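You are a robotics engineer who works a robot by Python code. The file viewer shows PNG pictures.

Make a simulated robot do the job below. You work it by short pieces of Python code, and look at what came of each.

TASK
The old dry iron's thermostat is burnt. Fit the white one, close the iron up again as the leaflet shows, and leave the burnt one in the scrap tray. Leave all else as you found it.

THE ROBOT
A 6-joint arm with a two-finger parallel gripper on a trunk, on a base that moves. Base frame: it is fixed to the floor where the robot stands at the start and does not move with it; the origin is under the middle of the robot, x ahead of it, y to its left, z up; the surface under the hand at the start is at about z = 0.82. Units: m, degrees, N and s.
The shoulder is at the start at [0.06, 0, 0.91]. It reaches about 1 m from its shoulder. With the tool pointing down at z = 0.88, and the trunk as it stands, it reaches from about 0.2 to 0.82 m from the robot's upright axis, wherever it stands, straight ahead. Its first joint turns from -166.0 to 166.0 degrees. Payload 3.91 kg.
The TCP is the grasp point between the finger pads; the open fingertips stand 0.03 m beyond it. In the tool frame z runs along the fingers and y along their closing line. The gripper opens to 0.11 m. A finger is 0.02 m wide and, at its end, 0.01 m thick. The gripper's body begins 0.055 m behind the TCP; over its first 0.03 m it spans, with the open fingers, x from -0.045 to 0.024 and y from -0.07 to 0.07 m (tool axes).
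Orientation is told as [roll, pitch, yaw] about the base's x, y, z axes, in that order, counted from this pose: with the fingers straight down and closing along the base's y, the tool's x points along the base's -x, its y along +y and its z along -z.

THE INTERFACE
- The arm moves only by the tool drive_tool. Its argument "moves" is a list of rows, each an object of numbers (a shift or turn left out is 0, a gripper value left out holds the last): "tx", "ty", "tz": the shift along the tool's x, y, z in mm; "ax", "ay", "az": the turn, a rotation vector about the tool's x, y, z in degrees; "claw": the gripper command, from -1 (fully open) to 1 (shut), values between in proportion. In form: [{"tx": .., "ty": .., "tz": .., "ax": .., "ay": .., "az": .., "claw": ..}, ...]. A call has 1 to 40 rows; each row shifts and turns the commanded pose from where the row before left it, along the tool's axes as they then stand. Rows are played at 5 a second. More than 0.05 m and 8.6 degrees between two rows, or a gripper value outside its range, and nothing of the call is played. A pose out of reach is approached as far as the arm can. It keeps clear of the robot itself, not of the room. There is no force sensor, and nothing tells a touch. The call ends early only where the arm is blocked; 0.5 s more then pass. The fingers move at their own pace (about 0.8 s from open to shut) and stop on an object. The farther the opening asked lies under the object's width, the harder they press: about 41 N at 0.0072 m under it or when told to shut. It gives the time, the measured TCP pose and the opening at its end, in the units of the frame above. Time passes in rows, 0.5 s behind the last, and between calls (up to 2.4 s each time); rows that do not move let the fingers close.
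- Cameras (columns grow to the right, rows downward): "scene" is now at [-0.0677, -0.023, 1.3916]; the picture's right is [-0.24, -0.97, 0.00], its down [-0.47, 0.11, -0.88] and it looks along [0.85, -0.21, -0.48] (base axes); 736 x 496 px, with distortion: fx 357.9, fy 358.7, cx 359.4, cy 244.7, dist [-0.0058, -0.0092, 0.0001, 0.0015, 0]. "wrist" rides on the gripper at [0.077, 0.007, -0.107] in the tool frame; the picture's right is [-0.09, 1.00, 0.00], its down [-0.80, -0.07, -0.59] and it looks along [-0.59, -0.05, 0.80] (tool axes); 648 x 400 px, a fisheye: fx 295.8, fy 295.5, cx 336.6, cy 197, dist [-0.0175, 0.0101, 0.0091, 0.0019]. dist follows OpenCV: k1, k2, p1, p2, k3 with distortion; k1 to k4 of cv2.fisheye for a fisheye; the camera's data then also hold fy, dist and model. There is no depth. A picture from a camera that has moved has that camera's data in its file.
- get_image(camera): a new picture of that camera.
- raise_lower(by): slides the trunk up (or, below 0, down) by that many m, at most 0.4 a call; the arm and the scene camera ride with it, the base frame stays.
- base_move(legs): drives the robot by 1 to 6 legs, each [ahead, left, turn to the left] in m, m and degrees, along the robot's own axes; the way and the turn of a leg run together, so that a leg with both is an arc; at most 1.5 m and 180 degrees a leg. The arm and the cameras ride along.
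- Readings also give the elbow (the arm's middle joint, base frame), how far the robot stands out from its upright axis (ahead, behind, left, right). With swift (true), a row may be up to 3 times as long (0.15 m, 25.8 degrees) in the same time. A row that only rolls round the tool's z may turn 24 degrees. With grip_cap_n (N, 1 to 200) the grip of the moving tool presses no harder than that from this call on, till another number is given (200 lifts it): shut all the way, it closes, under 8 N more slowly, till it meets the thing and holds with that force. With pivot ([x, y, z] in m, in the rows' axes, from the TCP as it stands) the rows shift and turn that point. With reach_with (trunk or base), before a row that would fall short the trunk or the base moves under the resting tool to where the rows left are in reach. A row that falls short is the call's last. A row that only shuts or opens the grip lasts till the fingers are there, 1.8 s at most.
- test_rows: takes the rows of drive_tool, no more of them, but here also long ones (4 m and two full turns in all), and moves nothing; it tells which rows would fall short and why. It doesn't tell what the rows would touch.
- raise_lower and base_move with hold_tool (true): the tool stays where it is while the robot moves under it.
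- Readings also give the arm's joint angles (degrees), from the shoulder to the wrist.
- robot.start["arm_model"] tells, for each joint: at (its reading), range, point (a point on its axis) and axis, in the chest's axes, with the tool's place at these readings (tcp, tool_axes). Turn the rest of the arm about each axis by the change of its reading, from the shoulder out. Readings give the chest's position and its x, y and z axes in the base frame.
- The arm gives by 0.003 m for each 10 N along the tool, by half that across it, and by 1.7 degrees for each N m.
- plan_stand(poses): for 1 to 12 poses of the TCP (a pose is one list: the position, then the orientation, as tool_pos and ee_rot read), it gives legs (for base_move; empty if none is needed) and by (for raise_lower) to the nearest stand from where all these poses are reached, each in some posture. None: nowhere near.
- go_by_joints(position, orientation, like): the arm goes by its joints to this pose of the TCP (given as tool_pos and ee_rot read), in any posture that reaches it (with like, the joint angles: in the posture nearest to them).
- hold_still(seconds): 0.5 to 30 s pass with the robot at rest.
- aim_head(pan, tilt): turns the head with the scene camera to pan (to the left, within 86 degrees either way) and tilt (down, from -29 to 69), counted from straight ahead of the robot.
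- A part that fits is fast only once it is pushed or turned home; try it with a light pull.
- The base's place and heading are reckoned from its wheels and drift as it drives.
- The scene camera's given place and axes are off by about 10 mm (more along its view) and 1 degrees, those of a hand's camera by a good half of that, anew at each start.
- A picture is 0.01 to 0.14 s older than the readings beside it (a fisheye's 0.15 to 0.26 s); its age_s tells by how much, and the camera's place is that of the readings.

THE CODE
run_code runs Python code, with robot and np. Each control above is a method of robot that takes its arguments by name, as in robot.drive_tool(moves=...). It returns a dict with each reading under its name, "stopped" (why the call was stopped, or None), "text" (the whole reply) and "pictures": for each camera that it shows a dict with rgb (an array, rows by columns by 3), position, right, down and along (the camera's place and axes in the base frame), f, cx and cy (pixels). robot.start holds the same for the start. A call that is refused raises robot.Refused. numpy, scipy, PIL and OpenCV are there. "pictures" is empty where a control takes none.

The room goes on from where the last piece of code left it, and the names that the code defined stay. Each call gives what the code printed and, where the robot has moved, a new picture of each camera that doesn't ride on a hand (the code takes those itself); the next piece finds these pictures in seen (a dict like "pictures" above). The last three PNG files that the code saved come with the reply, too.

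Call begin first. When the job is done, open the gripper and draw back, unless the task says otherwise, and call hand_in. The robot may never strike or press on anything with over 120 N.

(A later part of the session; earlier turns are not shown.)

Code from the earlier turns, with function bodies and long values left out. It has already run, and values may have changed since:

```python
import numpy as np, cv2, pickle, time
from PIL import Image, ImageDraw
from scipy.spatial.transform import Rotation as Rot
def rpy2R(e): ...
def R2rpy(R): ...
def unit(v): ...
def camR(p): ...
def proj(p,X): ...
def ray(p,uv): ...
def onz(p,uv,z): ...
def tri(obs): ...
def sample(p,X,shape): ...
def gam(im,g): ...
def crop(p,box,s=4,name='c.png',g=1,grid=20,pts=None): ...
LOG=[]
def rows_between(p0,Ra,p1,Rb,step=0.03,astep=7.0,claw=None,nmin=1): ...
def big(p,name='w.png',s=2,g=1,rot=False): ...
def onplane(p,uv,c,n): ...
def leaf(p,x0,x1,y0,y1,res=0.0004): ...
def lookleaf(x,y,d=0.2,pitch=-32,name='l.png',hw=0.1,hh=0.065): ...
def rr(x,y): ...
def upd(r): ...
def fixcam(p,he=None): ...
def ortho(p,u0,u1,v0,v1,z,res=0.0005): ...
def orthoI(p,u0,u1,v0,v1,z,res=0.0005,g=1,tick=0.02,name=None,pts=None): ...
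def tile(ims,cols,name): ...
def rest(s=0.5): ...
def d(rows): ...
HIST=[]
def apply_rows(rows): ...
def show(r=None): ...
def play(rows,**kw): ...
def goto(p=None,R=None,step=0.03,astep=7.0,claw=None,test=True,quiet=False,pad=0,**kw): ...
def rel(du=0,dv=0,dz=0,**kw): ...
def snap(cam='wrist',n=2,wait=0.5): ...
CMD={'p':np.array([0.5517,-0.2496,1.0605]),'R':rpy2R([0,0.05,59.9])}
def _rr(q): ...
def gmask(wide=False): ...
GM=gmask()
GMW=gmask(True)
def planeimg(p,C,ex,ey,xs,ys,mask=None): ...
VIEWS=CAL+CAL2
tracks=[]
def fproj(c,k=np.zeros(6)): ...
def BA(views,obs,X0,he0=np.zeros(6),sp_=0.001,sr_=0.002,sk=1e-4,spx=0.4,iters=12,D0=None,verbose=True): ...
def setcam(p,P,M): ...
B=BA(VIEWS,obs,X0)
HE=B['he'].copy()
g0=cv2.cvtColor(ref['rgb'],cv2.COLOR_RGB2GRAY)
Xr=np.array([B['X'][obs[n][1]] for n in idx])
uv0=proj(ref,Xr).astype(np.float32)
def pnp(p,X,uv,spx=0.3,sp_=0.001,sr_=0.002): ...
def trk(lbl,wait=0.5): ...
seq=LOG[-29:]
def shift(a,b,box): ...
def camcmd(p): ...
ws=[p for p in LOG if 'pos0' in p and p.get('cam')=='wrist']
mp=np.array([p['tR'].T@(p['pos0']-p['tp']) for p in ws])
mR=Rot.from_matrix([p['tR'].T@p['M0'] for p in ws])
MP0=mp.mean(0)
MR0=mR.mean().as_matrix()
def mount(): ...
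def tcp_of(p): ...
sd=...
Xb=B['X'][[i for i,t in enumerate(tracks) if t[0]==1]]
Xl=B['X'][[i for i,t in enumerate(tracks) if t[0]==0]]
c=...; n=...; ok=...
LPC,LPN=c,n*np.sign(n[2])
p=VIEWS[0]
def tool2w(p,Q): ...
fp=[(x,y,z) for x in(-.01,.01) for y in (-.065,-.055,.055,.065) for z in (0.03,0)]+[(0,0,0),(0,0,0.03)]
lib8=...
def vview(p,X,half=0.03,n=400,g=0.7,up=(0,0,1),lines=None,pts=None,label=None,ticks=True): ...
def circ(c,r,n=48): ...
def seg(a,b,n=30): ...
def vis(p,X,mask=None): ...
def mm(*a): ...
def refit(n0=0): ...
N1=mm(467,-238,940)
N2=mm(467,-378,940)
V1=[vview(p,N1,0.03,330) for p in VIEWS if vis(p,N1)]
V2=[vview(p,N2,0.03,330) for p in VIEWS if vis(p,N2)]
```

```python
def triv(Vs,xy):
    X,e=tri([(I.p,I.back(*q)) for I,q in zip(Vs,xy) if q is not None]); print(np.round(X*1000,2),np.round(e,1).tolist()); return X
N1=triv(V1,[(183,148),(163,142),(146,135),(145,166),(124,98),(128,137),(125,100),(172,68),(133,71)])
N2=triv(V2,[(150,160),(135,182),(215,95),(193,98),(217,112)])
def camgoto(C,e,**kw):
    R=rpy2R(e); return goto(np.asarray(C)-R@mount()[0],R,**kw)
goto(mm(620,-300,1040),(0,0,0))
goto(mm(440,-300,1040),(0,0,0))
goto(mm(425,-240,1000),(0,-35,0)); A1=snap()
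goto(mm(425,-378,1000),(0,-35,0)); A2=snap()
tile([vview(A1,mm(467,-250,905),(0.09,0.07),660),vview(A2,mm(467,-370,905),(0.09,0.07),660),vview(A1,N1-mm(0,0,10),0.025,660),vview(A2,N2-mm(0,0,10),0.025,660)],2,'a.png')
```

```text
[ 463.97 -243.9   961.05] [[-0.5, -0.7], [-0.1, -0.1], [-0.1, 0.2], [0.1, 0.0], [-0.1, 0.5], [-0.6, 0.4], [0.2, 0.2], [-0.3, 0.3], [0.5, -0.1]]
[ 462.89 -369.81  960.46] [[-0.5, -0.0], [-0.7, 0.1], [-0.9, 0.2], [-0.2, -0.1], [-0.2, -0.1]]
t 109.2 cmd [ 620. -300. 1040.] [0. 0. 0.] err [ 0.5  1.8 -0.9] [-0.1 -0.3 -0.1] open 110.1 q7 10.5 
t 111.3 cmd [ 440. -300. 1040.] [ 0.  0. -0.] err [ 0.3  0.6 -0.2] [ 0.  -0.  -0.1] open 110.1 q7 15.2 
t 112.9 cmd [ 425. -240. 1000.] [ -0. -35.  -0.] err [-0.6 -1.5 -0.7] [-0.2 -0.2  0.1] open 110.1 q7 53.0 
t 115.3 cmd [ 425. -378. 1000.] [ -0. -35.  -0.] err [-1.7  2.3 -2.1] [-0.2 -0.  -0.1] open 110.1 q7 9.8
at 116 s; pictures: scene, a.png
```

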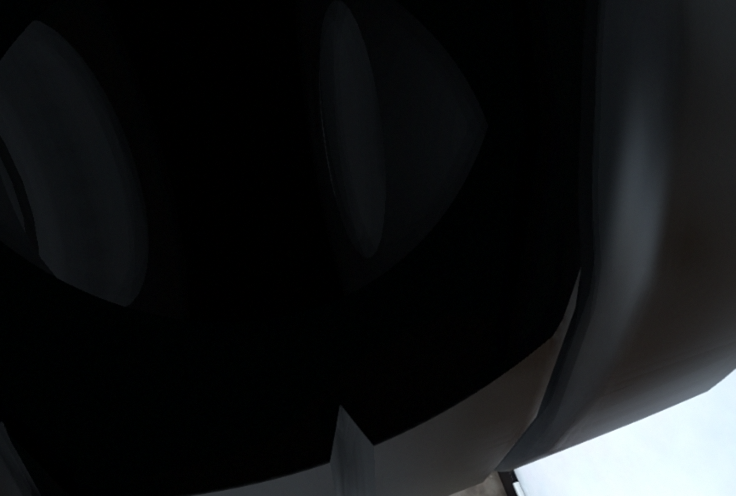

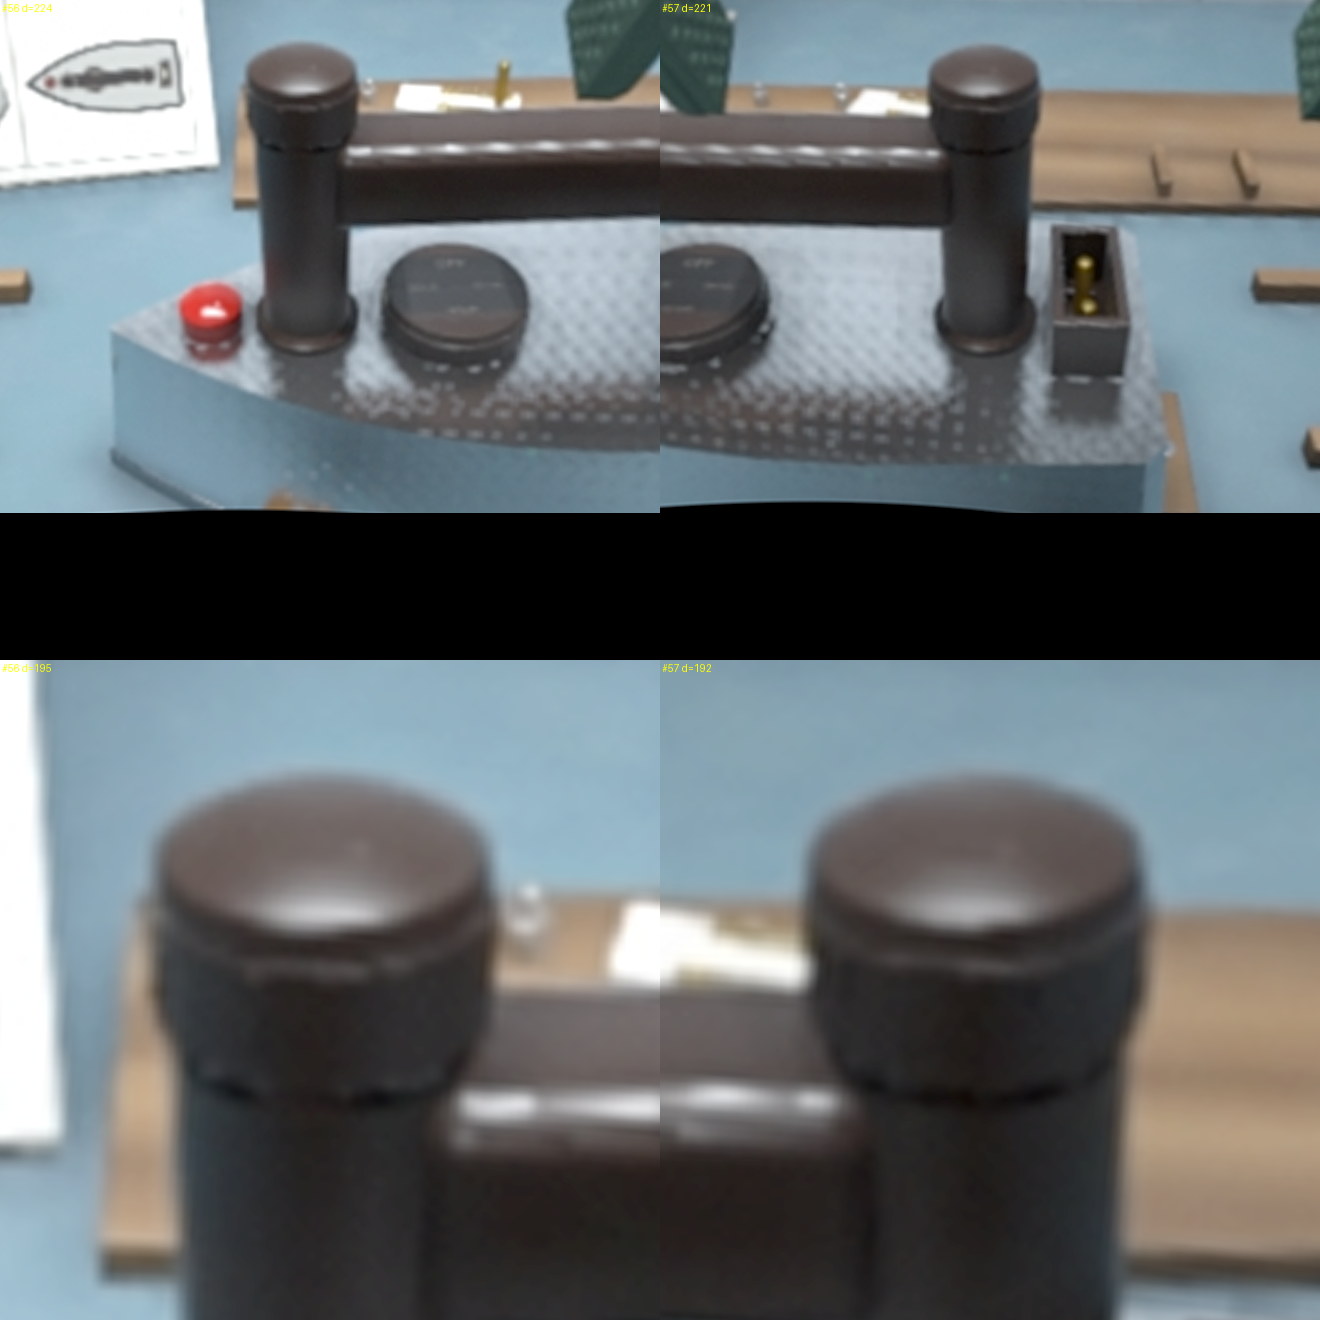

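```python
def onv(I,x,y,X0,n):
    return onplane(I.p,I.back(x,y),np.asarray(X0,float),np.asarray(n,float))
Va=vview(A1,mm(467,-250,905),(0.09,0.07),660); Vb=vview(A2,mm(467,-370,905),(0.09,0.07),660)
print('dial',triv([Va,Vb],[(455,292),(697-660,294)]))
Vc=vview(A1,N1-mm(0,0,10),0.025,660)
for nm,q,r in [('nut far top',(325,770),-0.011),('nut rim near',(322,945),0.012),('knurl top',(322,972),0.013),('nut bottom',(322,1095),0.0125)]:
    print(nm,onv(Vc,q[0],q[1]-660,N1-[r,0,0],[1,0,0])*1000)
for nm,q,r in [('foot bottom',(307,353),0.0145),('bar top near',(450,153),0.009),('bar bottom near',(450,223),0.011),('bar top far',(450,112),-0.010),('dial bottom',(455,362),0.02),('dial top near',(455,341),0.02),('dial top far',(455,244),-0.02),('lens bottom',(212,343),0.009),('lens top',(212,283),-0.005),('nose top',(112,328),0),('nose bottom',(112,462),0)]:
    print(nm,onv(Va,q[0],q[1],N1-[r,0,0],[1,0,0])*1000)
goto(mm(440,-280,1040),(0,0,0))
goto(mm(420,-280,985),(0,-12,0)); A3=snap(n=4)
tile([vview(A3,mm(463,-285,895),0.035,660,g=0.5),vview(A1,mm(463,-285,895),0.035,660,g=0.5)],2,'a.png')
```

```text
[ 466.91 -286.06  889.48] [[-0.0, -0.3], [0.0, 0.3]]
dial [ 0.4669 -0.2861  0.8895]
nut far top [ 474.9671 -243.8324  964.188 ]
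nut rim near [ 451.9671 -243.0823  961.5744]
knurl top [ 450.9671 -243.0575  959.9791]
nut bottom [ 451.4671 -243.0535  949.5272]
foot bottom [ 449.4671 -242.8408  885.7243]
bar top near [ 454.9671 -277.2941  944.786 ]
bar bottom near [ 452.9671 -278.7447  925.7828]
bar top far [ 473.9671 -280.6112  944.5747]
dial bottom [ 443.9671 -282.3425  885.5396]
dial top near [ 443.9671 -281.5466  893.6153]
dial top far [ 483.9671 -288.6772  893.6228]
lens bottom [ 454.9671 -216.9289  885.5333]
lens top [ 468.9671 -217.1123  895.1443]
nose top [ 463.9671 -188.216   884.1   ]
nose bottom [ 463.9671 -177.9092  822.5896]
t 117.4 cmd [ 440. -280. 1040.] [0. 0. 0.] err [ 0.2  1.1 -0.3] [-0.3  0.  -0.1] open 110.1 q7 18.2 
t 118.3 cmd [ 420. -280.  985.] [ -0. -12.  -0.] err [ 0.6  1.7 -1. ] [-0.1  0.1  0.1] open 110.1 q7 23.6
at 119 s; pictures: scene, a.png
```

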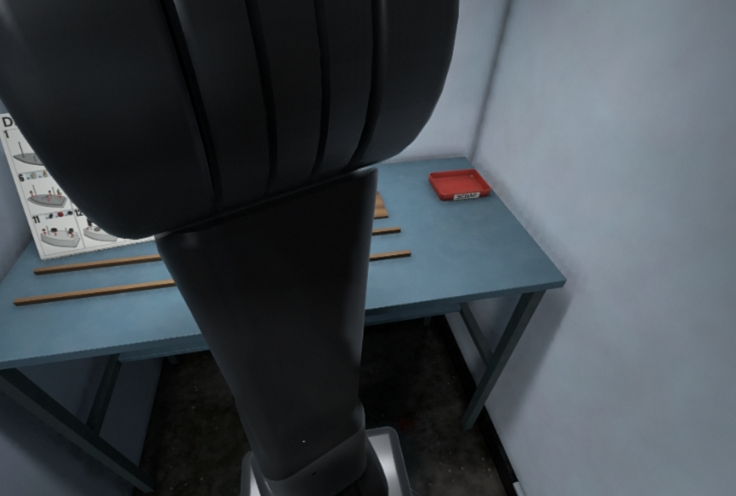

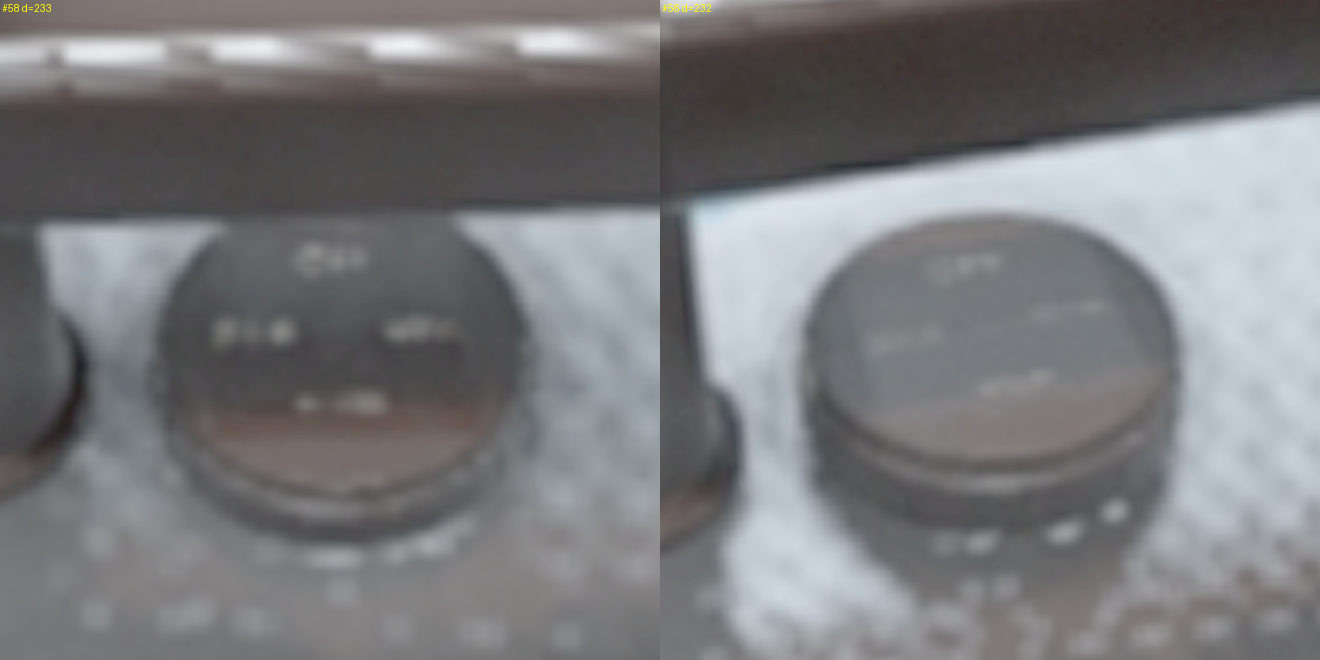

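```python
def grip(w=None,cap=None,quiet=False,c=None):
    c=(1.0 if w is None else 1-2*w/110.0) if c is None else c
    kw={} if cap is None else dict(grip_cap_n=cap)
    r=play([dict(claw=float(c))],**kw)
    if not quiet: show()
    return r
goto(mm(440,-280,1040),(0,0,0))
goto(mm(650,-410,1040),(0,0,0))
goto(mm(650,-410,930)); T1=snap()
goto(mm(650,-380,890)); T2=snap()
goto(mm(650,-410,880)); T3=snap()
grip(0); T4=snap()
big(T3,'a.png',rot=True); big(T4,'b.png',rot=True,g=0.7)
```

```text
t 119.7 cmd [ 440. -280. 1040.] [0. 0. 0.] err [-0.3  0.9  1. ] [-0.3 -0.1  0.1] open 110.1 q7 18.2 
t 122.7 cmd [ 650. -410. 1040.] [-0.  0.  0.] err [ 0.  -0.1  0.3] [-0.2 -0.   0.1] open 110.1 q7 -0.8 
t 123.9 cmd [ 650. -410.  930.] [-0.  0.  0.] err [-3.5  0.7 -0.3] [-0.2  0.   0. ] open 110.1 q7 -0.7 
t 125.2 cmd [ 650. -380.  890.] [-0.  0.  0.] err [-0.6  0.8 -0.6] [-0.2  0.   0. ] open 110.1 q7 2.4 
t 126.4 cmd [ 650. -410.  880.] [-0.  0.  0.] err [-1.   0.5 -0. ] [-0.1  0.1  0.2] open 110.1 q7 -0.8 
t 128.5 cmd [ 650. -410.  880.] [-0.  0.  0.] err [-0.7  0.1  0.2] [-0.1  0.2  0.2] open 4.5 q7 -0.8
at 129 s; pictures: scene, a.png, b.png
```

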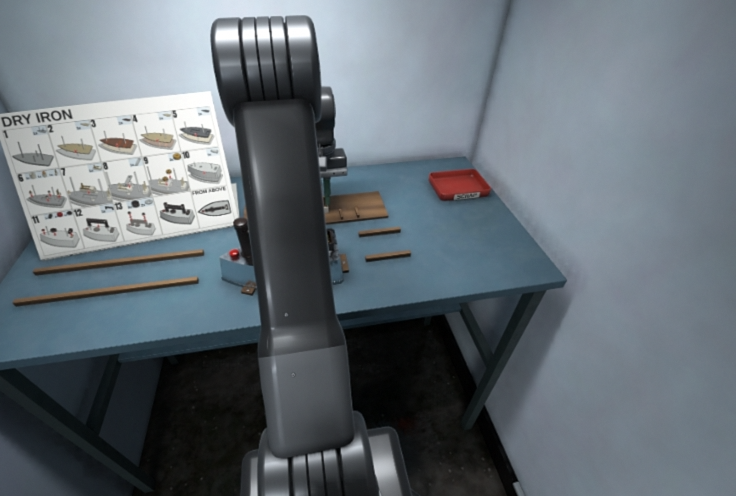

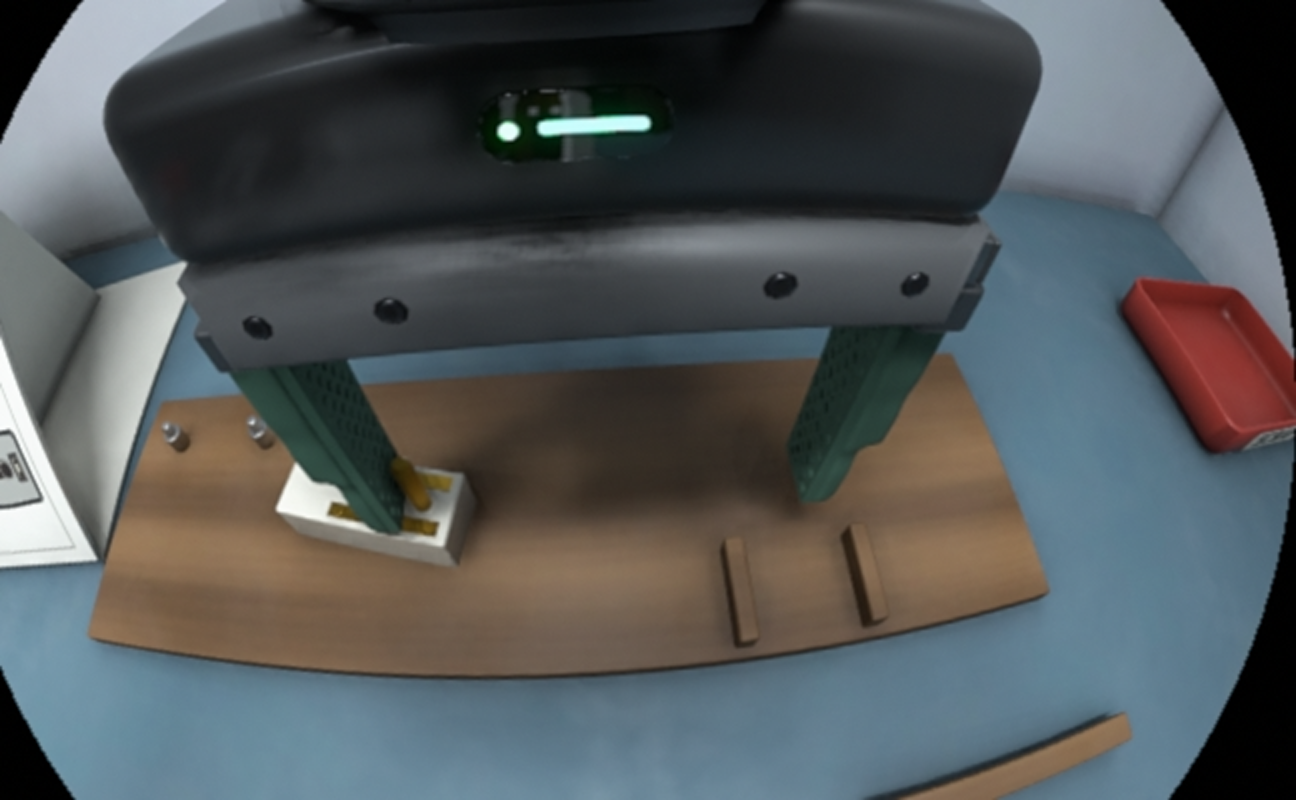

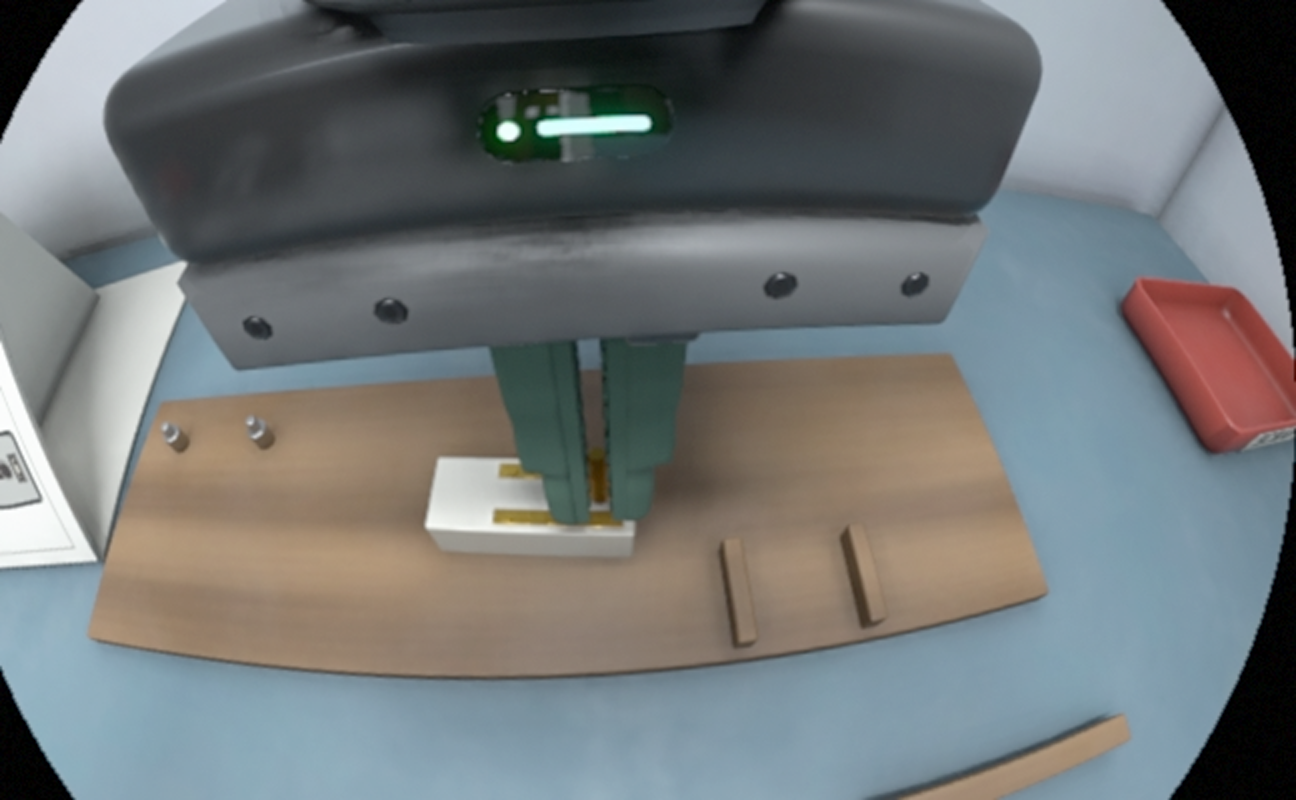

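```python
play([dict(claw=c) for c in (0.9,0.85,0.8,0.75,0.7,0.65,0.6)]+[{}]*2); show()
T5=snap()
rel(dz=40,step=0.01); T6=snap()
tile([gam(T5['rgb'],.7)[::-1,::-1],gam(T6['rgb'],.7)[::-1,::-1]],2,'a.png')
orthoI(T6,0.59,0.73,-0.57,-0.2,0.8445,res=0.0003,g=0.8,name='o.png')
```

```text
t 131.4 cmd [ 650. -410.  880.] [-0.  0.  0.] err [-0.7  0.5 -0.3] [-0.1  0.2  0.2] open 21.9 q7 -0.8 
t 133.1 cmd [ 650. -410.  920.] [-0.  0.  0.] err [-0.4 -0.4  0.2] [-0.1  0.1  0.2] open 21.9 q7 -1.0
at 134 s; pictures: scene, a.png, o.png
```

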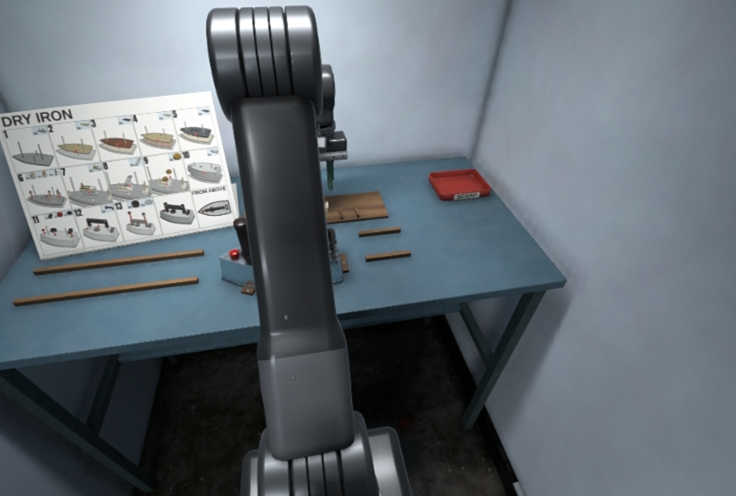

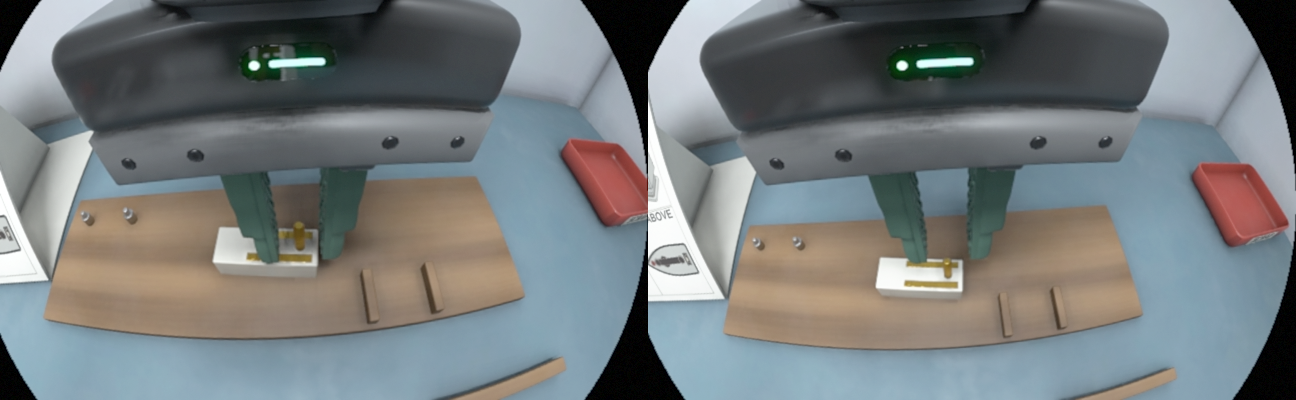

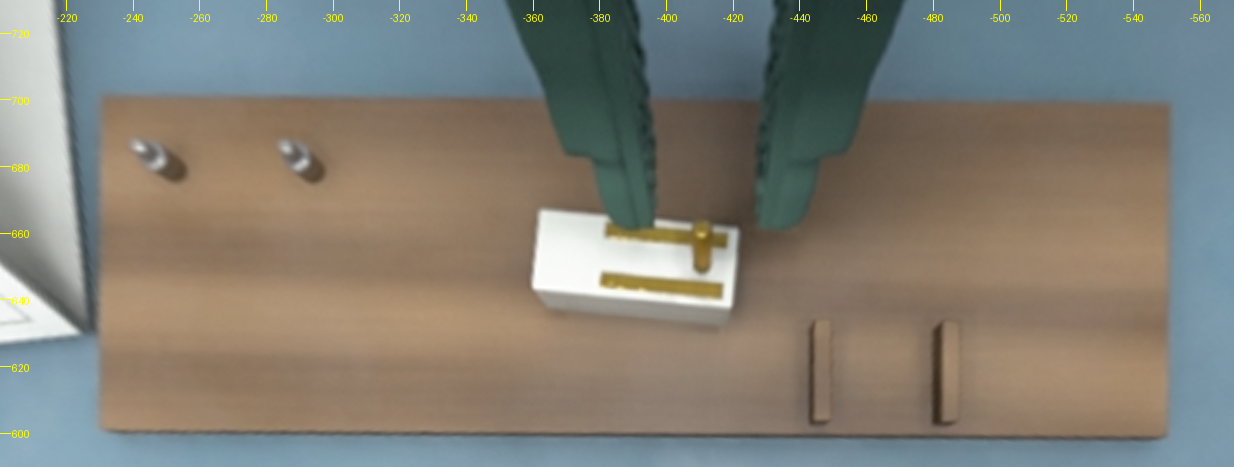

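```python
grip(0)
goto(mm(645,-305,920)); T7=snap()
goto(mm(645,-305,864),step=0.015); T8=snap()
def camtcp(p):
    q=dict(p); fixcam(q); return tcp_of(q)[0]
TT=[]
for z in (862,860,858,856,854,852,850):
    goto(mm(645,-305,z),quiet=True); p=snap(n=1); TT.append(p)
    print(z,np.round(p['tp']*1000,1),np.round(camtcp(p)*1000,1),np.round(shift(T8,p,(130,60,260,190)),2))
    if (p['tp'][2]+camtcp(p)[2])/2*1000-z>2.5: break
goto(mm(645,-305,900),step=0.015)
big(T8,'a.png',rot=True,g=0.7)
```

```text
t 134.4 cmd [ 650. -410.  920.] [-0.  0.  0.] err [-0.6 -0.4  0.4] [-0.1  0.2  0.2] open 0.0 q7 -1.0 
t 135.7 cmd [ 645. -305.  920.] [-0.  0.  0.] err [-0.8  0.6  2. ] [-0.1  0.3 -0.1] open 0.0 q7 9.4 
t 137.4 cmd [ 645. -305.  864.] [-0.  0.  0.] err [-1.1  1.9  2.5] [-0.1  0.2  0.1] open 0.0 q7 9.5 
862 [ 643.8 -304.1  863. ] [ 644.4 -304.8  862.6] [-0.17  1.69]
860 [ 644.7 -302.9  861.5] [ 643.6 -302.2  861.8] [-2.92  2.54]
858 [ 645.  -304.7  860.8] [ 645.2 -304.2  859.1] [-3.17  4.56]
856 [ 645.1 -303.8  859.2] [ 643.9 -304.7  858.4] [-3.78  5.07]
t 143.1 cmd [ 645. -305.  900.] [-0.  0.  0.] err [-1.7 -0.6 -0.4] [-0.1  0.2  0.1] open 0.0 q7 9.3
at 143 s; pictures: scene, a.png
```

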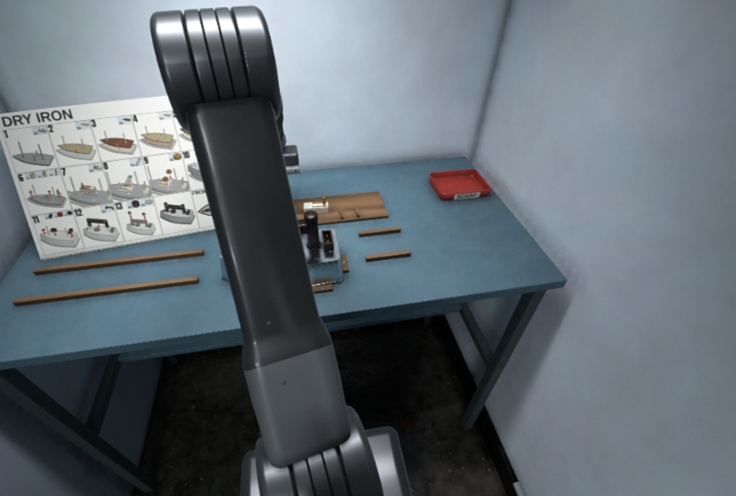

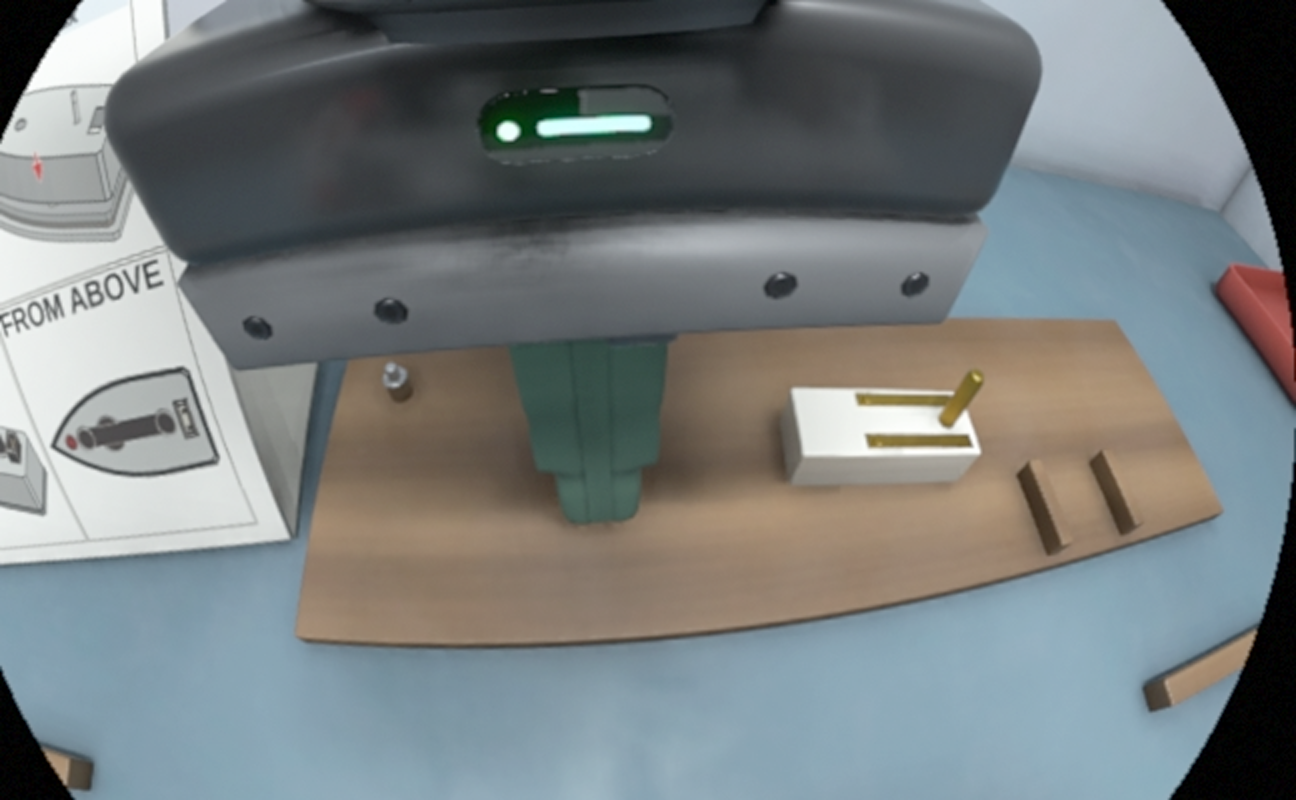

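```python
lib9=r'''
from scipy.ndimage import map_coordinates, gaussian_filter
def feat(p):
    if 'f32' not in p: p['f32']=cv2.GaussianBlur((p['rgb'].astype(np.float32)/255)**1.0,(0,0),0.5)
    return p['f32']
def samp(im,uv):
    uv=uv.astype(np.float32); return cv2.remap(im,uv[...,0],uv[...,1],cv2.INTER_CUBIC,borderMode=cv2.BORDER_REPLICATE)
def edge_search(p,uv,nrm,rng=3.0,mask=None,fn=None,sign=0):
    s=np.arange(-rng-1,rng+1.001,0.125)
    G=uv[:,None,:]+s[None,:,None]*nrm[:,None,:]
    im=feat(p); tg=np.stack([-nrm[:,1],nrm[:,0]],1)[:,None,:]
    v=(samp(im,G)+samp(im,G+tg*0.6)+samp(im,G-tg*0.6))/3
    if fn is not None: v=fn(v)[...,None]
    d=v[:,8:]-v[:,:-8]; sc=s[4:-4]
    g=np.linalg.norm(d,axis=2) if sign==0 else np.maximum(0,sign*d.sum(2))
    g=gaussian_filter(g,(0,2)); k=g.argmax(1); ok=(k>0)&(k<len(sc)-1)
    if mask is not None:
        ui=np.round(uv).astype(int); ins=(ui[:,0]>=0)&(ui[:,0]<648)&(ui[:,1]>=0)&(ui[:,1]<400)
        ok&=ins; ok[ins]&=mask[ui[ins,1],ui[ins,0]]>0
    return sc[k],g[np.arange(len(k)),k],ok
def fit_edges(model,x0,views,rngs=(4,3,2,1.5),sig=None,thr=0.04,mask=None,fn=None,sign=0,verbose=True):
    """model(x,p)-> (points Nx3, tangents Nx3) ; x in mm"""
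    x=np.array(x0,float); sig=np.full(len(x),5.0) if sig is None else np.array(sig,float)
    for rng in rngs:
        O=[]
        for p in views:
            Xm,Tm=model(x,p)[:2]; uv=proj(p,Xm); t=proj(p,Xm+1e-4*Tm)-uv; t/=np.linalg.norm(t,axis=1)[:,None]+1e-12
            n=np.stack([t[:,1],-t[:,0]],1)
            s,g,ok=edge_search(p,uv,n,rng,p.get('mask',GM) if mask is None else mask,fn,sign); ok&=g>thr
            O.append((p,ok,uv+n*s[:,None],n))
        def res(y,split=False):
            rs=[((proj(p,model(y,p)[0])-q)*n).sum(1)[ok] for p,ok,q,n in O]
            return rs if split else np.concatenate(rs)
        for it in range(5):
            r=res(x); w=1/np.sqrt(1+(r/max(0.4,rng/5))**2)/0.5
            J=np.stack([(res(x+np.eye(len(x))[a]*0.01)-r)/0.01*w for a in range(len(x))],1)
            H=J.T@J+np.diag(1/sig**2); x=x-np.linalg.solve(H,J.T@(r*w)+(x-x0)/sig**2)
    if verbose: print('fit',np.round(x,2),'sd',np.round(np.sqrt(np.diag(np.linalg.inv(H))),2),'n/med',[(len(r),round(float(np.median(np.abs(r))),2)) if len(r) else 0 for r in res(x,True)])
    return x
def rect_pts(c,a,b,yaw,z,n=(20,20),sides=(0,1,2,3),trim=0.85):
    # centre c (u,v), half sizes a (along u), b (along v), mm/deg
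    R=Rot.from_euler('z',yaw,degrees=True).as_matrix(); P=[];T=[]
    for s in sides:
        t=np.linspace(-trim,trim,n[s%2])
        q={0:np.c_[a+0*t,b*t],1:np.c_[-a*t,b+0*t],2:np.c_[-a+0*t,-b*t],3:np.c_[a*t,-b+0*t]}[s]
        P.append(np.c_[q,0*t]); T.append(np.tile([(0,1,0),(-1,0,0),(0,-1,0),(1,0,0)][s],(len(t),1)))
    return (np.vstack(P)@R.T+[c[0],c[1],z])/1000,np.vstack(T)@R.T
'''
open('lib9.py','w').write(lib9); exec(lib9)
for p in (T7,T8,T4,T5,T6): p['mask']=GMW
mb=lambda x,p: rect_pts(x[:2],x[2],x[3],x[4],x[5],n=(40,15))
xb=fit_edges(mb,[660,-387,55,175,-0.2,827],VIEWS+[T1,T2,T3,T6,T7,T8],rngs=(6,4,3,2),sign=0)
xb2=fit_edges(mb,xb,[T1,T2,T3,T6,T7,T8,VIEWS[-1]],rngs=(3,2))
crop(T1,(60,20,620,220),2.5,'a.png',pts=proj(T1,mb(xb,T1)[0]))
```

```text
fit [ 657.62 -389.21   55.91  175.76   -0.47  824.35] sd [0.05 0.06 0.03 0.09 0.01 0.12] n/med [(49, 1.13), (99, 0.36), (63, 0.13), (44, 0.13), (25, 0.26), (72, 0.13), (56, 0.13), (103, 0.25), (105, 0.13), (39, 0.12), (47, 0.5), (49, 0.38), (71, 0.39), (65, 0.07), (92, 0.24), (101, 0.13), (87, 0.36), (75, 0.88), (91, 0.49), (69, 0.27), (73, 0.13), (70, 1.13)]
fit [ 656.97 -388.59   55.39  174.73   -0.48  826.14] sd [0.1  0.07 0.07 0.18 0.02 0.21] n/med [(87, 0.35), (92, 0.78), (94, 0.44), (73, 0.55), (73, 0.16), (70, 1.08), (101, 0.14)]
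at 143 s; pictures: a.png
```

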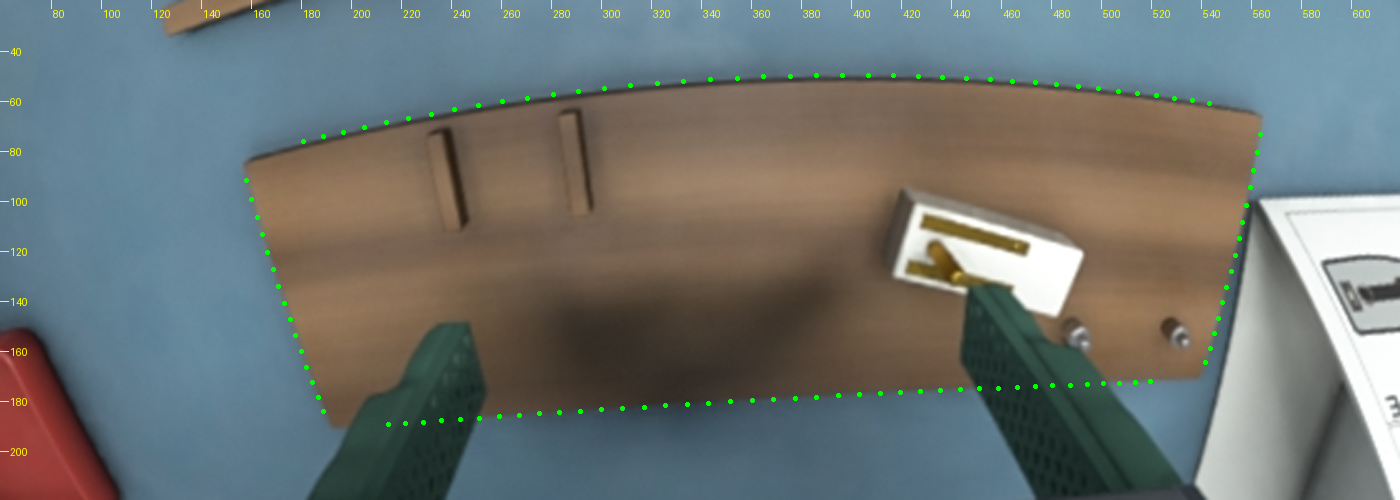

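```python
lib10=r'''
def box_sil(c,a,b,yaw,zb,zt,p,n=(20,20),sides=(0,1,2,3),trim=0.85):
    P=[];T=[]; R=Rot.from_euler('z',yaw,degrees=True).as_matrix(); o=R.T@(p['position']*1000-[c[0],c[1],0])
    for s in sides:
        see=[o[0]>a,o[1]>b,o[0]<-a,o[1]<-b][s]
        q,t=rect_pts(c,a,b,yaw,zb if see else zt,n,(s,),trim); P.append(q);T.append(t)
    return np.vstack(P),np.vstack(T)
'''
open('lib10.py','w').write(lib10); exec(lib10)
mb=lambda x,p: box_sil(x[:2],x[2],x[3],x[4],x[5],x[6],p,n=(40,15))
xb=fit_edges(mb,[657.6,-389,55,175,-0.47,821,827],VIEWS,rngs=(3,2,1.5))
xb2=fit_edges(mb,xb,[T1,T2,T3,T6,T7,T8,VIEWS[-1]],rngs=(3,2))
RAILS=[]
for c,b in [((553,40),170),((471,40),170),((547,-528),50),((465,-528),50)]:
    m=lambda x,p: box_sil(x[:2],x[2],x[3],x[4],x[5],x[6],p,n=(20,3),trim=0.6)
    RAILS.append(fit_edges(m,[c[0],c[1],5,b,-0.47,821,829],VIEWS+[T1,T2,T3],rngs=(5,3,2,1.5),sig=[5,10,2,10,0.1,1,3]))
```

```text
fit [ 657.78 -388.82   55.45  175.28   -0.49  819.83  824.83] sd [0.06 0.09 0.06 0.13 0.02 0.19 0.19] n/med [(49, 0.12), (99, 0.01), (62, 0.12), (43, 0.01), (25, 0.14), (67, 0.12), (56, 0.12), (96, 0.12), (98, 0.13), (40, 0.13), (46, 0.12), (49, 0.23), (71, 0.24), (65, 0.12), (92, 0.13), (94, 0.13)]
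fit [ 657.96 -388.57   54.34  174.7    -0.46  812.86  826.21] sd [0.12 0.07 0.12 0.18 0.02 0.94 0.21] n/med [(86, 0.25), (92, 0.9), (88, 0.17), (73, 0.67), (73, 0.1), (62, 0.31), (101, 0.15)]
fit [551.28  37.55   4.37 168.97  -0.48 827.44 830.77] sd [0.06 0.4  0.08 0.42 0.04 0.34 0.42] n/med [(46, 0.13), (8, 0.18), (5, 0.12), (17, 0.13), (3, 0.01), (20, 0.13), (2, 0.13), (42, 0.12), (7, 0.0), (35, 0.12), (6, 0.12), (3, 0.01), 0, 0, (43, 0.12), (10, 0.25), 0, 0, 0]
fit [469.3   37.56   4.1  168.33  -0.53 827.2  831.82] sd [0.08 0.44 0.14 0.51 0.06 0.42 0.55] n/med [(46, 0.12), (3, 0.15), (3, 0.1), (17, 0.28), (16, 0.11), (3, 0.02), (27, 0.14), 0, 0, (12, 0.37), (3, 0.23), (3, 0.48), 0, 0, (33, 0.11), 0, 0, 0, 0]
fit [ 546.48 -526.77    4.39   49.96   -0.38  820.54  830.78] sd [0.04 0.21 0.06 0.27 0.08 0.51 0.31] n/med [(38, 0.26), (45, 0.23), 0, 0, 0, 0, 0, (46, 0.2), (21, 0.43), 0, 0, 0, (9, 0.45), 0, (46, 0.41), (46, 0.1), (33, 0.46), (44, 0.1), (34, 1.49)]
fit [ 464.76 -523.75    3.6    49.85   -0.46  825.46  833.28] sd [0.08 0.29 0.16 0.43 0.09 0.59 0.6 ] n/med [(46, 0.13), 0, 0, 0, 0, 0, 0, (21, 0.14), 0, 0, (40, 0.3), 0, (7, 0.5), (46, 0.12), (46, 0.14), 0, 0, 0, 0]
at 143 s; pictures: none, as the robot has not moved
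```

```python
lib11=r'''
BOX={'board':(mm(602.5,-564,819),mm(713,-213.5,825),True),
 'r1':(mm(547,-131,819),mm(555.5,207,830),True),'r2':(mm(465,-131,819),mm(473.5,207,830),True),
 'r3':(mm(542,-577,819),mm(551,-477,830),True),'r4':(mm(460.5,-577,819),mm(469,-477,830),True),
 'iron':(mm(400,-425,819),mm(527,-170,890),False),'handle':(mm(440,-410,819),mm(487,-205,966),False),
 'tray':(mm(640,-850,819),mm(780,-700,848),False)}
def rays(p,uv):
    x=(uv[:,0]-p['cx'])/p['f']; y=(uv[:,1]-p['cy'])/p['fy']; d=p['dist']; td=np.hypot(x,y)+1e-12; th=td.copy()
    for i in range(25): th=0.5*th+0.5*td/(1+d[0]*th**2+d[1]*th**4+d[2]*th**6+d[3]*th**8)
    return np.c_[x/td*np.sin(th),y/td*np.sin(th),np.cos(th)]@camR(p).T
def cast(p,uv):
    o=p['position']; D=rays(p,uv)
    with np.errstate(all='ignore'):
        t=(0.82-o[2])/D[:,2]; X=o+t[:,None]*D
        ok=(t>0)&(X[:,0]>0.335)&(X[:,0]<0.87)&(X[:,1]>-0.87)&(X[:,1]<0.27); t=np.where(ok,t,1e3)
        tl=((LPC-o)@LPN)/(D@LPN); X=o+tl[:,None]*D
        hit=(tl>0)&(tl<t)&(X[:,2]>0.82)&(X[:,2]<1.10)&(X[:,1]>-0.205)&(X[:,1]<0.22)
        t=np.where(hit,tl,t); ok|=hit
        X=o+t[:,None]*D; ok&=hit|~((X[:,0]>0.63)&(X[:,1]>-0.21))
        for lo,hi,use in BOX.values():
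            a=(lo-o)/D; b=(hi-o)/D; t0=np.minimum(a,b).max(1); t1=np.maximum(a,b).min(1)
            hit=(t0<t1)&(t0>0)&(t0<t); t=np.where(hit,t0,t); ok=np.where(hit,use,ok)
    return o+t[:,None]*D,ok
def hp(p):
    if 'hp' not in p:
        g=np.log(cv2.cvtColor(p['rgb'],cv2.COLOR_RGB2GRAY).astype(np.float32)+12)
        c=np.log(p['rgb'][...,0].astype(np.float32)+12)-np.log(p['rgb'][...,2].astype(np.float32)+12)
        p['hp']=[np.stack([cv2.GaussianBlur(h,(0,0),s)-cv2.GaussianBlur(h,(0,0),3*s) for h in (g,0.5*c)],-1) for s in (2.5,1.0)]
    return p['hp']
def readpose(p):
    """camera pose from the mean of the two readings"""
    q=dict(p); fixcam(q); mp_,mR_=mount(); M1=camR(q); M2=p['tR']@mR_
    M=Rot.from_matrix([M1,M2]).mean().as_matrix()
    return (q['position']+p['tp']+p['tR']@mp_)/2,M
def track(ref,p,mask=None,N=3000,sp_=0.0006,sr_=0.001):
    m=cv2.erode(GMW if mask is None else mask,np.ones((7,7),np.uint8))
    h=hp(ref)[1]; g=sum(np.hypot(cv2.Sobel(h[...,k],-1,1,0),cv2.Sobel(h[...,k],-1,0,1)) for k in range(2))
    yy,xx=np.nonzero((m>0)&(g>0.04)); uv=np.c_[xx,yy].astype(float); X,ok=cast(ref,uv)
    okm=np.zeros((400,648),np.uint8)+255; okm[yy[~ok],xx[~ok]]=0; okm=cv2.erode(okm,np.ones((7,7),np.uint8)); ok&=okm[yy,xx]>0
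    P0,M0=readpose(p); u2=fproj((X-P0)@M0); ui=np.clip(np.round(np.nan_to_num(u2)).astype(int),0,[647,399]); ok&=m[ui[:,1],ui[:,0]]>0
    X=X[ok];uv=uv[ok]; w0=np.minimum(g[yy,xx][ok],0.3)
    if len(X)>N: k=np.random.default_rng(0).choice(len(X),N,replace=False,p=w0/w0.sum()); X=X[k];uv=uv[k]
    x=np.zeros(6); pr=np.array([1/sp_]*3+[1/sr_]*3)**2
    def pos(x): return fproj((X-P0-x[:3])@(Rot.from_rotvec(x[3:]).as_matrix()@M0))
    def S(im,u): return np.stack([map_coordinates(im[...,k],[u[:,1],u[:,0]],order=1,mode='nearest') for k in range(2)],1)
    for lv in (0,1):
        a=S(hp(ref)[lv],uv); im=hp(p)[lv]
        for it in range(7):
            u=pos(x); r=(S(im,u)-a); gx=S(im,u+[.5,0])-S(im,u-[.5,0]); gy=S(im,u+[0,.5])-S(im,u-[0,.5])
            dU=[(pos(x+np.eye(6)[k]*1e-6)-u)/1e-6 for k in range(6)]
            J=np.stack([(gx*d[:,:1]+gy*d[:,1:]).ravel() for d in dU],1); r=r.ravel()
            s=1.48*np.median(np.abs(r))+1e-4; w=1/(1+(r/(2.5*s))**2)/s**2/30
            H=J.T@(J*w[:,None])+np.diag(pr); x=x-np.linalg.solve(H,J.T@(w*r)+pr*x)
    setcam(p,P0+x[:3],Rot.from_rotvec(x[3:]).as_matrix()@M0); p['dx']=x; p['sd']=np.sqrt(np.diag(np.linalg.inv(H))); p['npts']=len(X)
    return tcp_of(p)
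def joint(ps,ref=None,mask=None):
    """track all to ps[0]; then move the whole set so that it agrees with the mean of the readings"""
    ref=ps[0]; setcam(ref,*readpose(ref)); ref['dx']=np.zeros(6)
    for it in range(2):
        for p in ps[1:]: track(ref,p,mask)
        dP=np.mean([p['position']-readpose(p)[0] for p in ps],0); dr=np.mean([Rot.from_matrix(camR(p)@readpose(p)[1].T).as_rotvec() for p in ps],0)
        for p in ps: setcam(p,p['position']-dP,Rot.from_rotvec(-dr).as_matrix()@camR(p))
def rep(p,lbl=''):
    T,R=tcp_of(p)
    print(lbl,'cmd',np.round(p['cp']*1000,1),'true',np.round(T*1000,2),'d',np.round((T-p['cp'])*1000,2),'rot',np.round(R2rpy(R),2),'vs read',np.round(p.get('dx',np.zeros(6))[:3]*1000,1),'sd',np.round(p.get('sd',np.zeros(6))[:3]*1000,2),'open',round(p['open']*1000,1))
_snap1=snap
def snap(cam='wrist',n=2,wait=0.5):
    p=_snap1(cam,n,wait)
    if cam=='wrist':
        setcam(p,*readpose(p))
        if p['open']<0.105: p['mask']=GMW
    return p
'''
open('lib11.py','w').write(lib11); exec(lib11)
BOX['thermo']=(mm(635,-425,819),mm(672,-355,868),False)
goto(mm(645,-305,862),step=0.015); TT=[snap()]
for z in (858,856,854,852,850):
    goto(mm(645,-305,z),quiet=True); p=snap(n=1); TT.append(p); T,R=track(TT[0],p); rep(p)
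    if T[2]*1000-z>4: break
goto(mm(645,-305,900),step=0.015)
joint(TT)
for p in TT: rep(p)
```

```text
t 144.1 cmd [ 645. -305.  862.] [-0.  0.  0.] err [-0.5  1.4  0.5] [-0.1  0.3  0.1] open 0.0 q7 9.4 
 cmd [ 645. -305.  858.] true [ 644.71 -304.84  858.28] d [-0.29  0.16  0.28] rot [-0.11  0.17  0.12] vs read [0.7 0.1 0.3] sd [0.04 0.03 0.03] open 0.0
 cmd [ 645. -305.  856.] true [ 645.07 -304.77  858.06] d [0.07 0.23 2.06] rot [-0.1   0.19  0.12] vs read [0.8 0.  0.3] sd [0.04 0.03 0.02] open 0.0
 cmd [ 645. -305.  854.] true [ 644.96 -304.78  858.03] d [-0.04  0.22  4.03] rot [-0.1  -0.03  0.12] vs read [ 0.8 -0.   0.1] sd [0.04 0.03 0.03] open 0.0
t 148.8 cmd [ 645. -305.  900.] [-0.  0.  0.] err [-0.   2.4 -1. ] [-0.1  0.2  0. ] open 0.0 q7 9.5 
 cmd [ 645. -305.  862.] true [ 644.4  -304.13  862.64] d [-0.6   0.87  0.64] rot [-0.12  0.2   0.07] vs read [0. 0. 0.] sd [0. 0. 0.] open 0.0
 cmd [ 645. -305.  858.] true [ 644.07 -304.95  858.07] d [-0.93  0.05  0.07] rot [-0.11  0.2   0.07] vs read [0.1 0.1 0.1] sd [0.04 0.03 0.02] open 0.0
 cmd [ 645. -305.  856.] true [ 644.43 -304.88  857.86] d [-0.57  0.12  1.86] rot [-0.1   0.21  0.08] vs read [0.1 0.  0.1] sd [0.04 0.03 0.02] open 0.0
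 cmd [ 645. -305.  854.] true [ 644.33 -304.85  857.81] d [-0.67  0.15  3.81] rot [-0.1   0.01  0.07] vs read [ 0.2 -0.  -0.1] sd [0.04 0.03 0.03] open 0.0
at 149 s; pictures: scene
```

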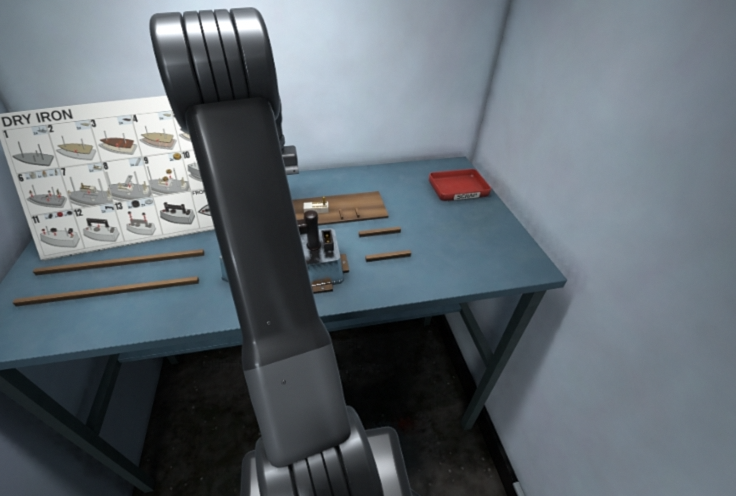

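```python
lib12=r'''
TIP=32.5
def cyl_sil(c,r,z0,z1,p,sides=True,top=True,bottom=False,topnear=False,ns=10,na=20,rt=None,zt=None,arc=80,r0=None):
    o=p['position']*1000; d=o[:2]-np.array(c[:2]); a0=np.arctan2(d[1],d[0]); L=np.linalg.norm(d)
    P=[];T=[]
    def arcp(ac,rr,z,w):
        a=ac+np.radians(np.linspace(-w,w,na)); P.append(np.c_[c[0]+rr*np.cos(a),c[1]+rr*np.sin(a),0*a+z]); T.append(np.c_[-np.sin(a),np.cos(a),0*a])
    if sides:
        b=np.arccos(min(0.99,r/L))
        for s in (1,-1):
            z=np.linspace(z0,z1,ns); P.append(np.c_[0*z+c[0]+r*np.cos(a0+s*b),0*z+c[1]+r*np.sin(a0+s*b),z]); T.append(np.tile([0,0,s],(ns,1)))
    if top: arcp(a0+np.pi,r if rt is None else rt,z1 if zt is None else zt,arc)
    if topnear: arcp(a0,r if rt is None else rt,z1 if zt is None else zt,arc)
    if bottom: arcp(a0,r if r0 is None else r0,z0,min(arc,70))
    return np.vstack(P)/1000,np.vstack(T).astype(float)
'''
open('lib12.py','w').write(lib12); exec(lib12)
goto(mm(645,-305,1030)); grip(70)
NV=[]
for yaw in (-90,0,90):
    goto(mm(464,-244,1030),(0,0,yaw),quiet=True); goto(mm(464,-244,1008),quiet=True); NV.append(snap()); goto(mm(464,-244,1030),quiet=True)
def fmask(opening):
    m=gmask().copy()
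    body=np.full((400,648),255,np.uint8)
    q=[(195,335),(225,375),(350,360),(830,330),(968,331),(1002,240),(1043,70),(960,-5),(280,-5),(200,33),(102,115),(178,265)]
    cv2.fillPoly(body,[np.round(_rr(q)).astype(np.int32)],0)
    mp_,mR_=mount()
    for s in (1,-1):
        for (z0,z1,t) in ((-55,10,20),(10,31,10.5)):
            Q=np.array([(x,s*(opening*500+y),z) for x in(-10.5,10.5) for y in (-0.3,t) for z in (z0,z1)])/1000
            cv2.fillConvexPoly(body,cv2.convexHull(np.round(fproj((Q-mp_)@mR_)).astype(np.int32)),0)
    yy,xx=np.mgrid[:400,:648]; body[np.hypot(xx-336.6,yy-197)>322]=0; body[:2]=0; body[:,:2]=0; body[:,-2:]=0
    return cv2.erode(body,np.ones((3,3),np.uint8))
for p in NV: p['mask']=fmask(p['open'])
mn=lambda x,p: cyl_sil(x[:2],x[2],951,958,p,rt=x[3],zt=x[4])
xn1=fit_edges(mn,[464,-243.7,12.8,12.3,961.5],NV,sig=[3,3,1,1,2])
xn1b=fit_edges(mn,[464,-243.7,12.8,12.3,961.5],[p for p in VIEWS if vis(p,N1)]+[A1],sig=[3,3,1,1,2])
xn2b=fit_edges(mn,[463,-369.8,12.8,12.3,961.5],[p for p in VIEWS if vis(p,N2)]+[A2],sig=[3,3,1,1,2])
tile([vview(p,N1-mm(0,0,5),0.025,440,lines=[mn(xn1,p)[0]]) for p in NV],3,'a.png')
```

```text
t 150.3 cmd [ 645. -305. 1030.] [-0.  0.  0.] err [-0.   1.6 -0.6] [-0.1  0.2  0. ] open 0.0 q7 9.5 
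t 151.2 cmd [ 645. -305. 1030.] [-0.  0.  0.] err [-0.2  2.2 -0.6] [-0.3 -0.   0.1] open 69.9 q7 9.6 
fit [ 463.93 -244.12   12.86   12.36  960.86] sd [0.05 0.06 0.05 0.15 0.38] n/med [(36, 0.14), (30, 0.52), (40, 0.13)]
fit [ 463.66 -244.01   12.9    12.33  961.61] sd [0.04 0.04 0.04 0.09 0.18] n/med [(36, 0.43), (38, 0.2), (40, 0.1), (40, 0.25), (40, 0.14), (40, 0.31), (40, 0.11), (35, 0.51), (35, 0.31), (33, 1.0)]
fit [ 463.3  -369.59   12.97   12.07  962.04] sd [0.06 0.04 0.05 0.09 0.15] n/med [(39, 0.25), (38, 0.22), (15, 0.17), (39, 0.64), (40, 0.36), (13, 0.37), (40, 0.23), (40, 0.98)]
at 166 s; pictures: scene, a.png
```

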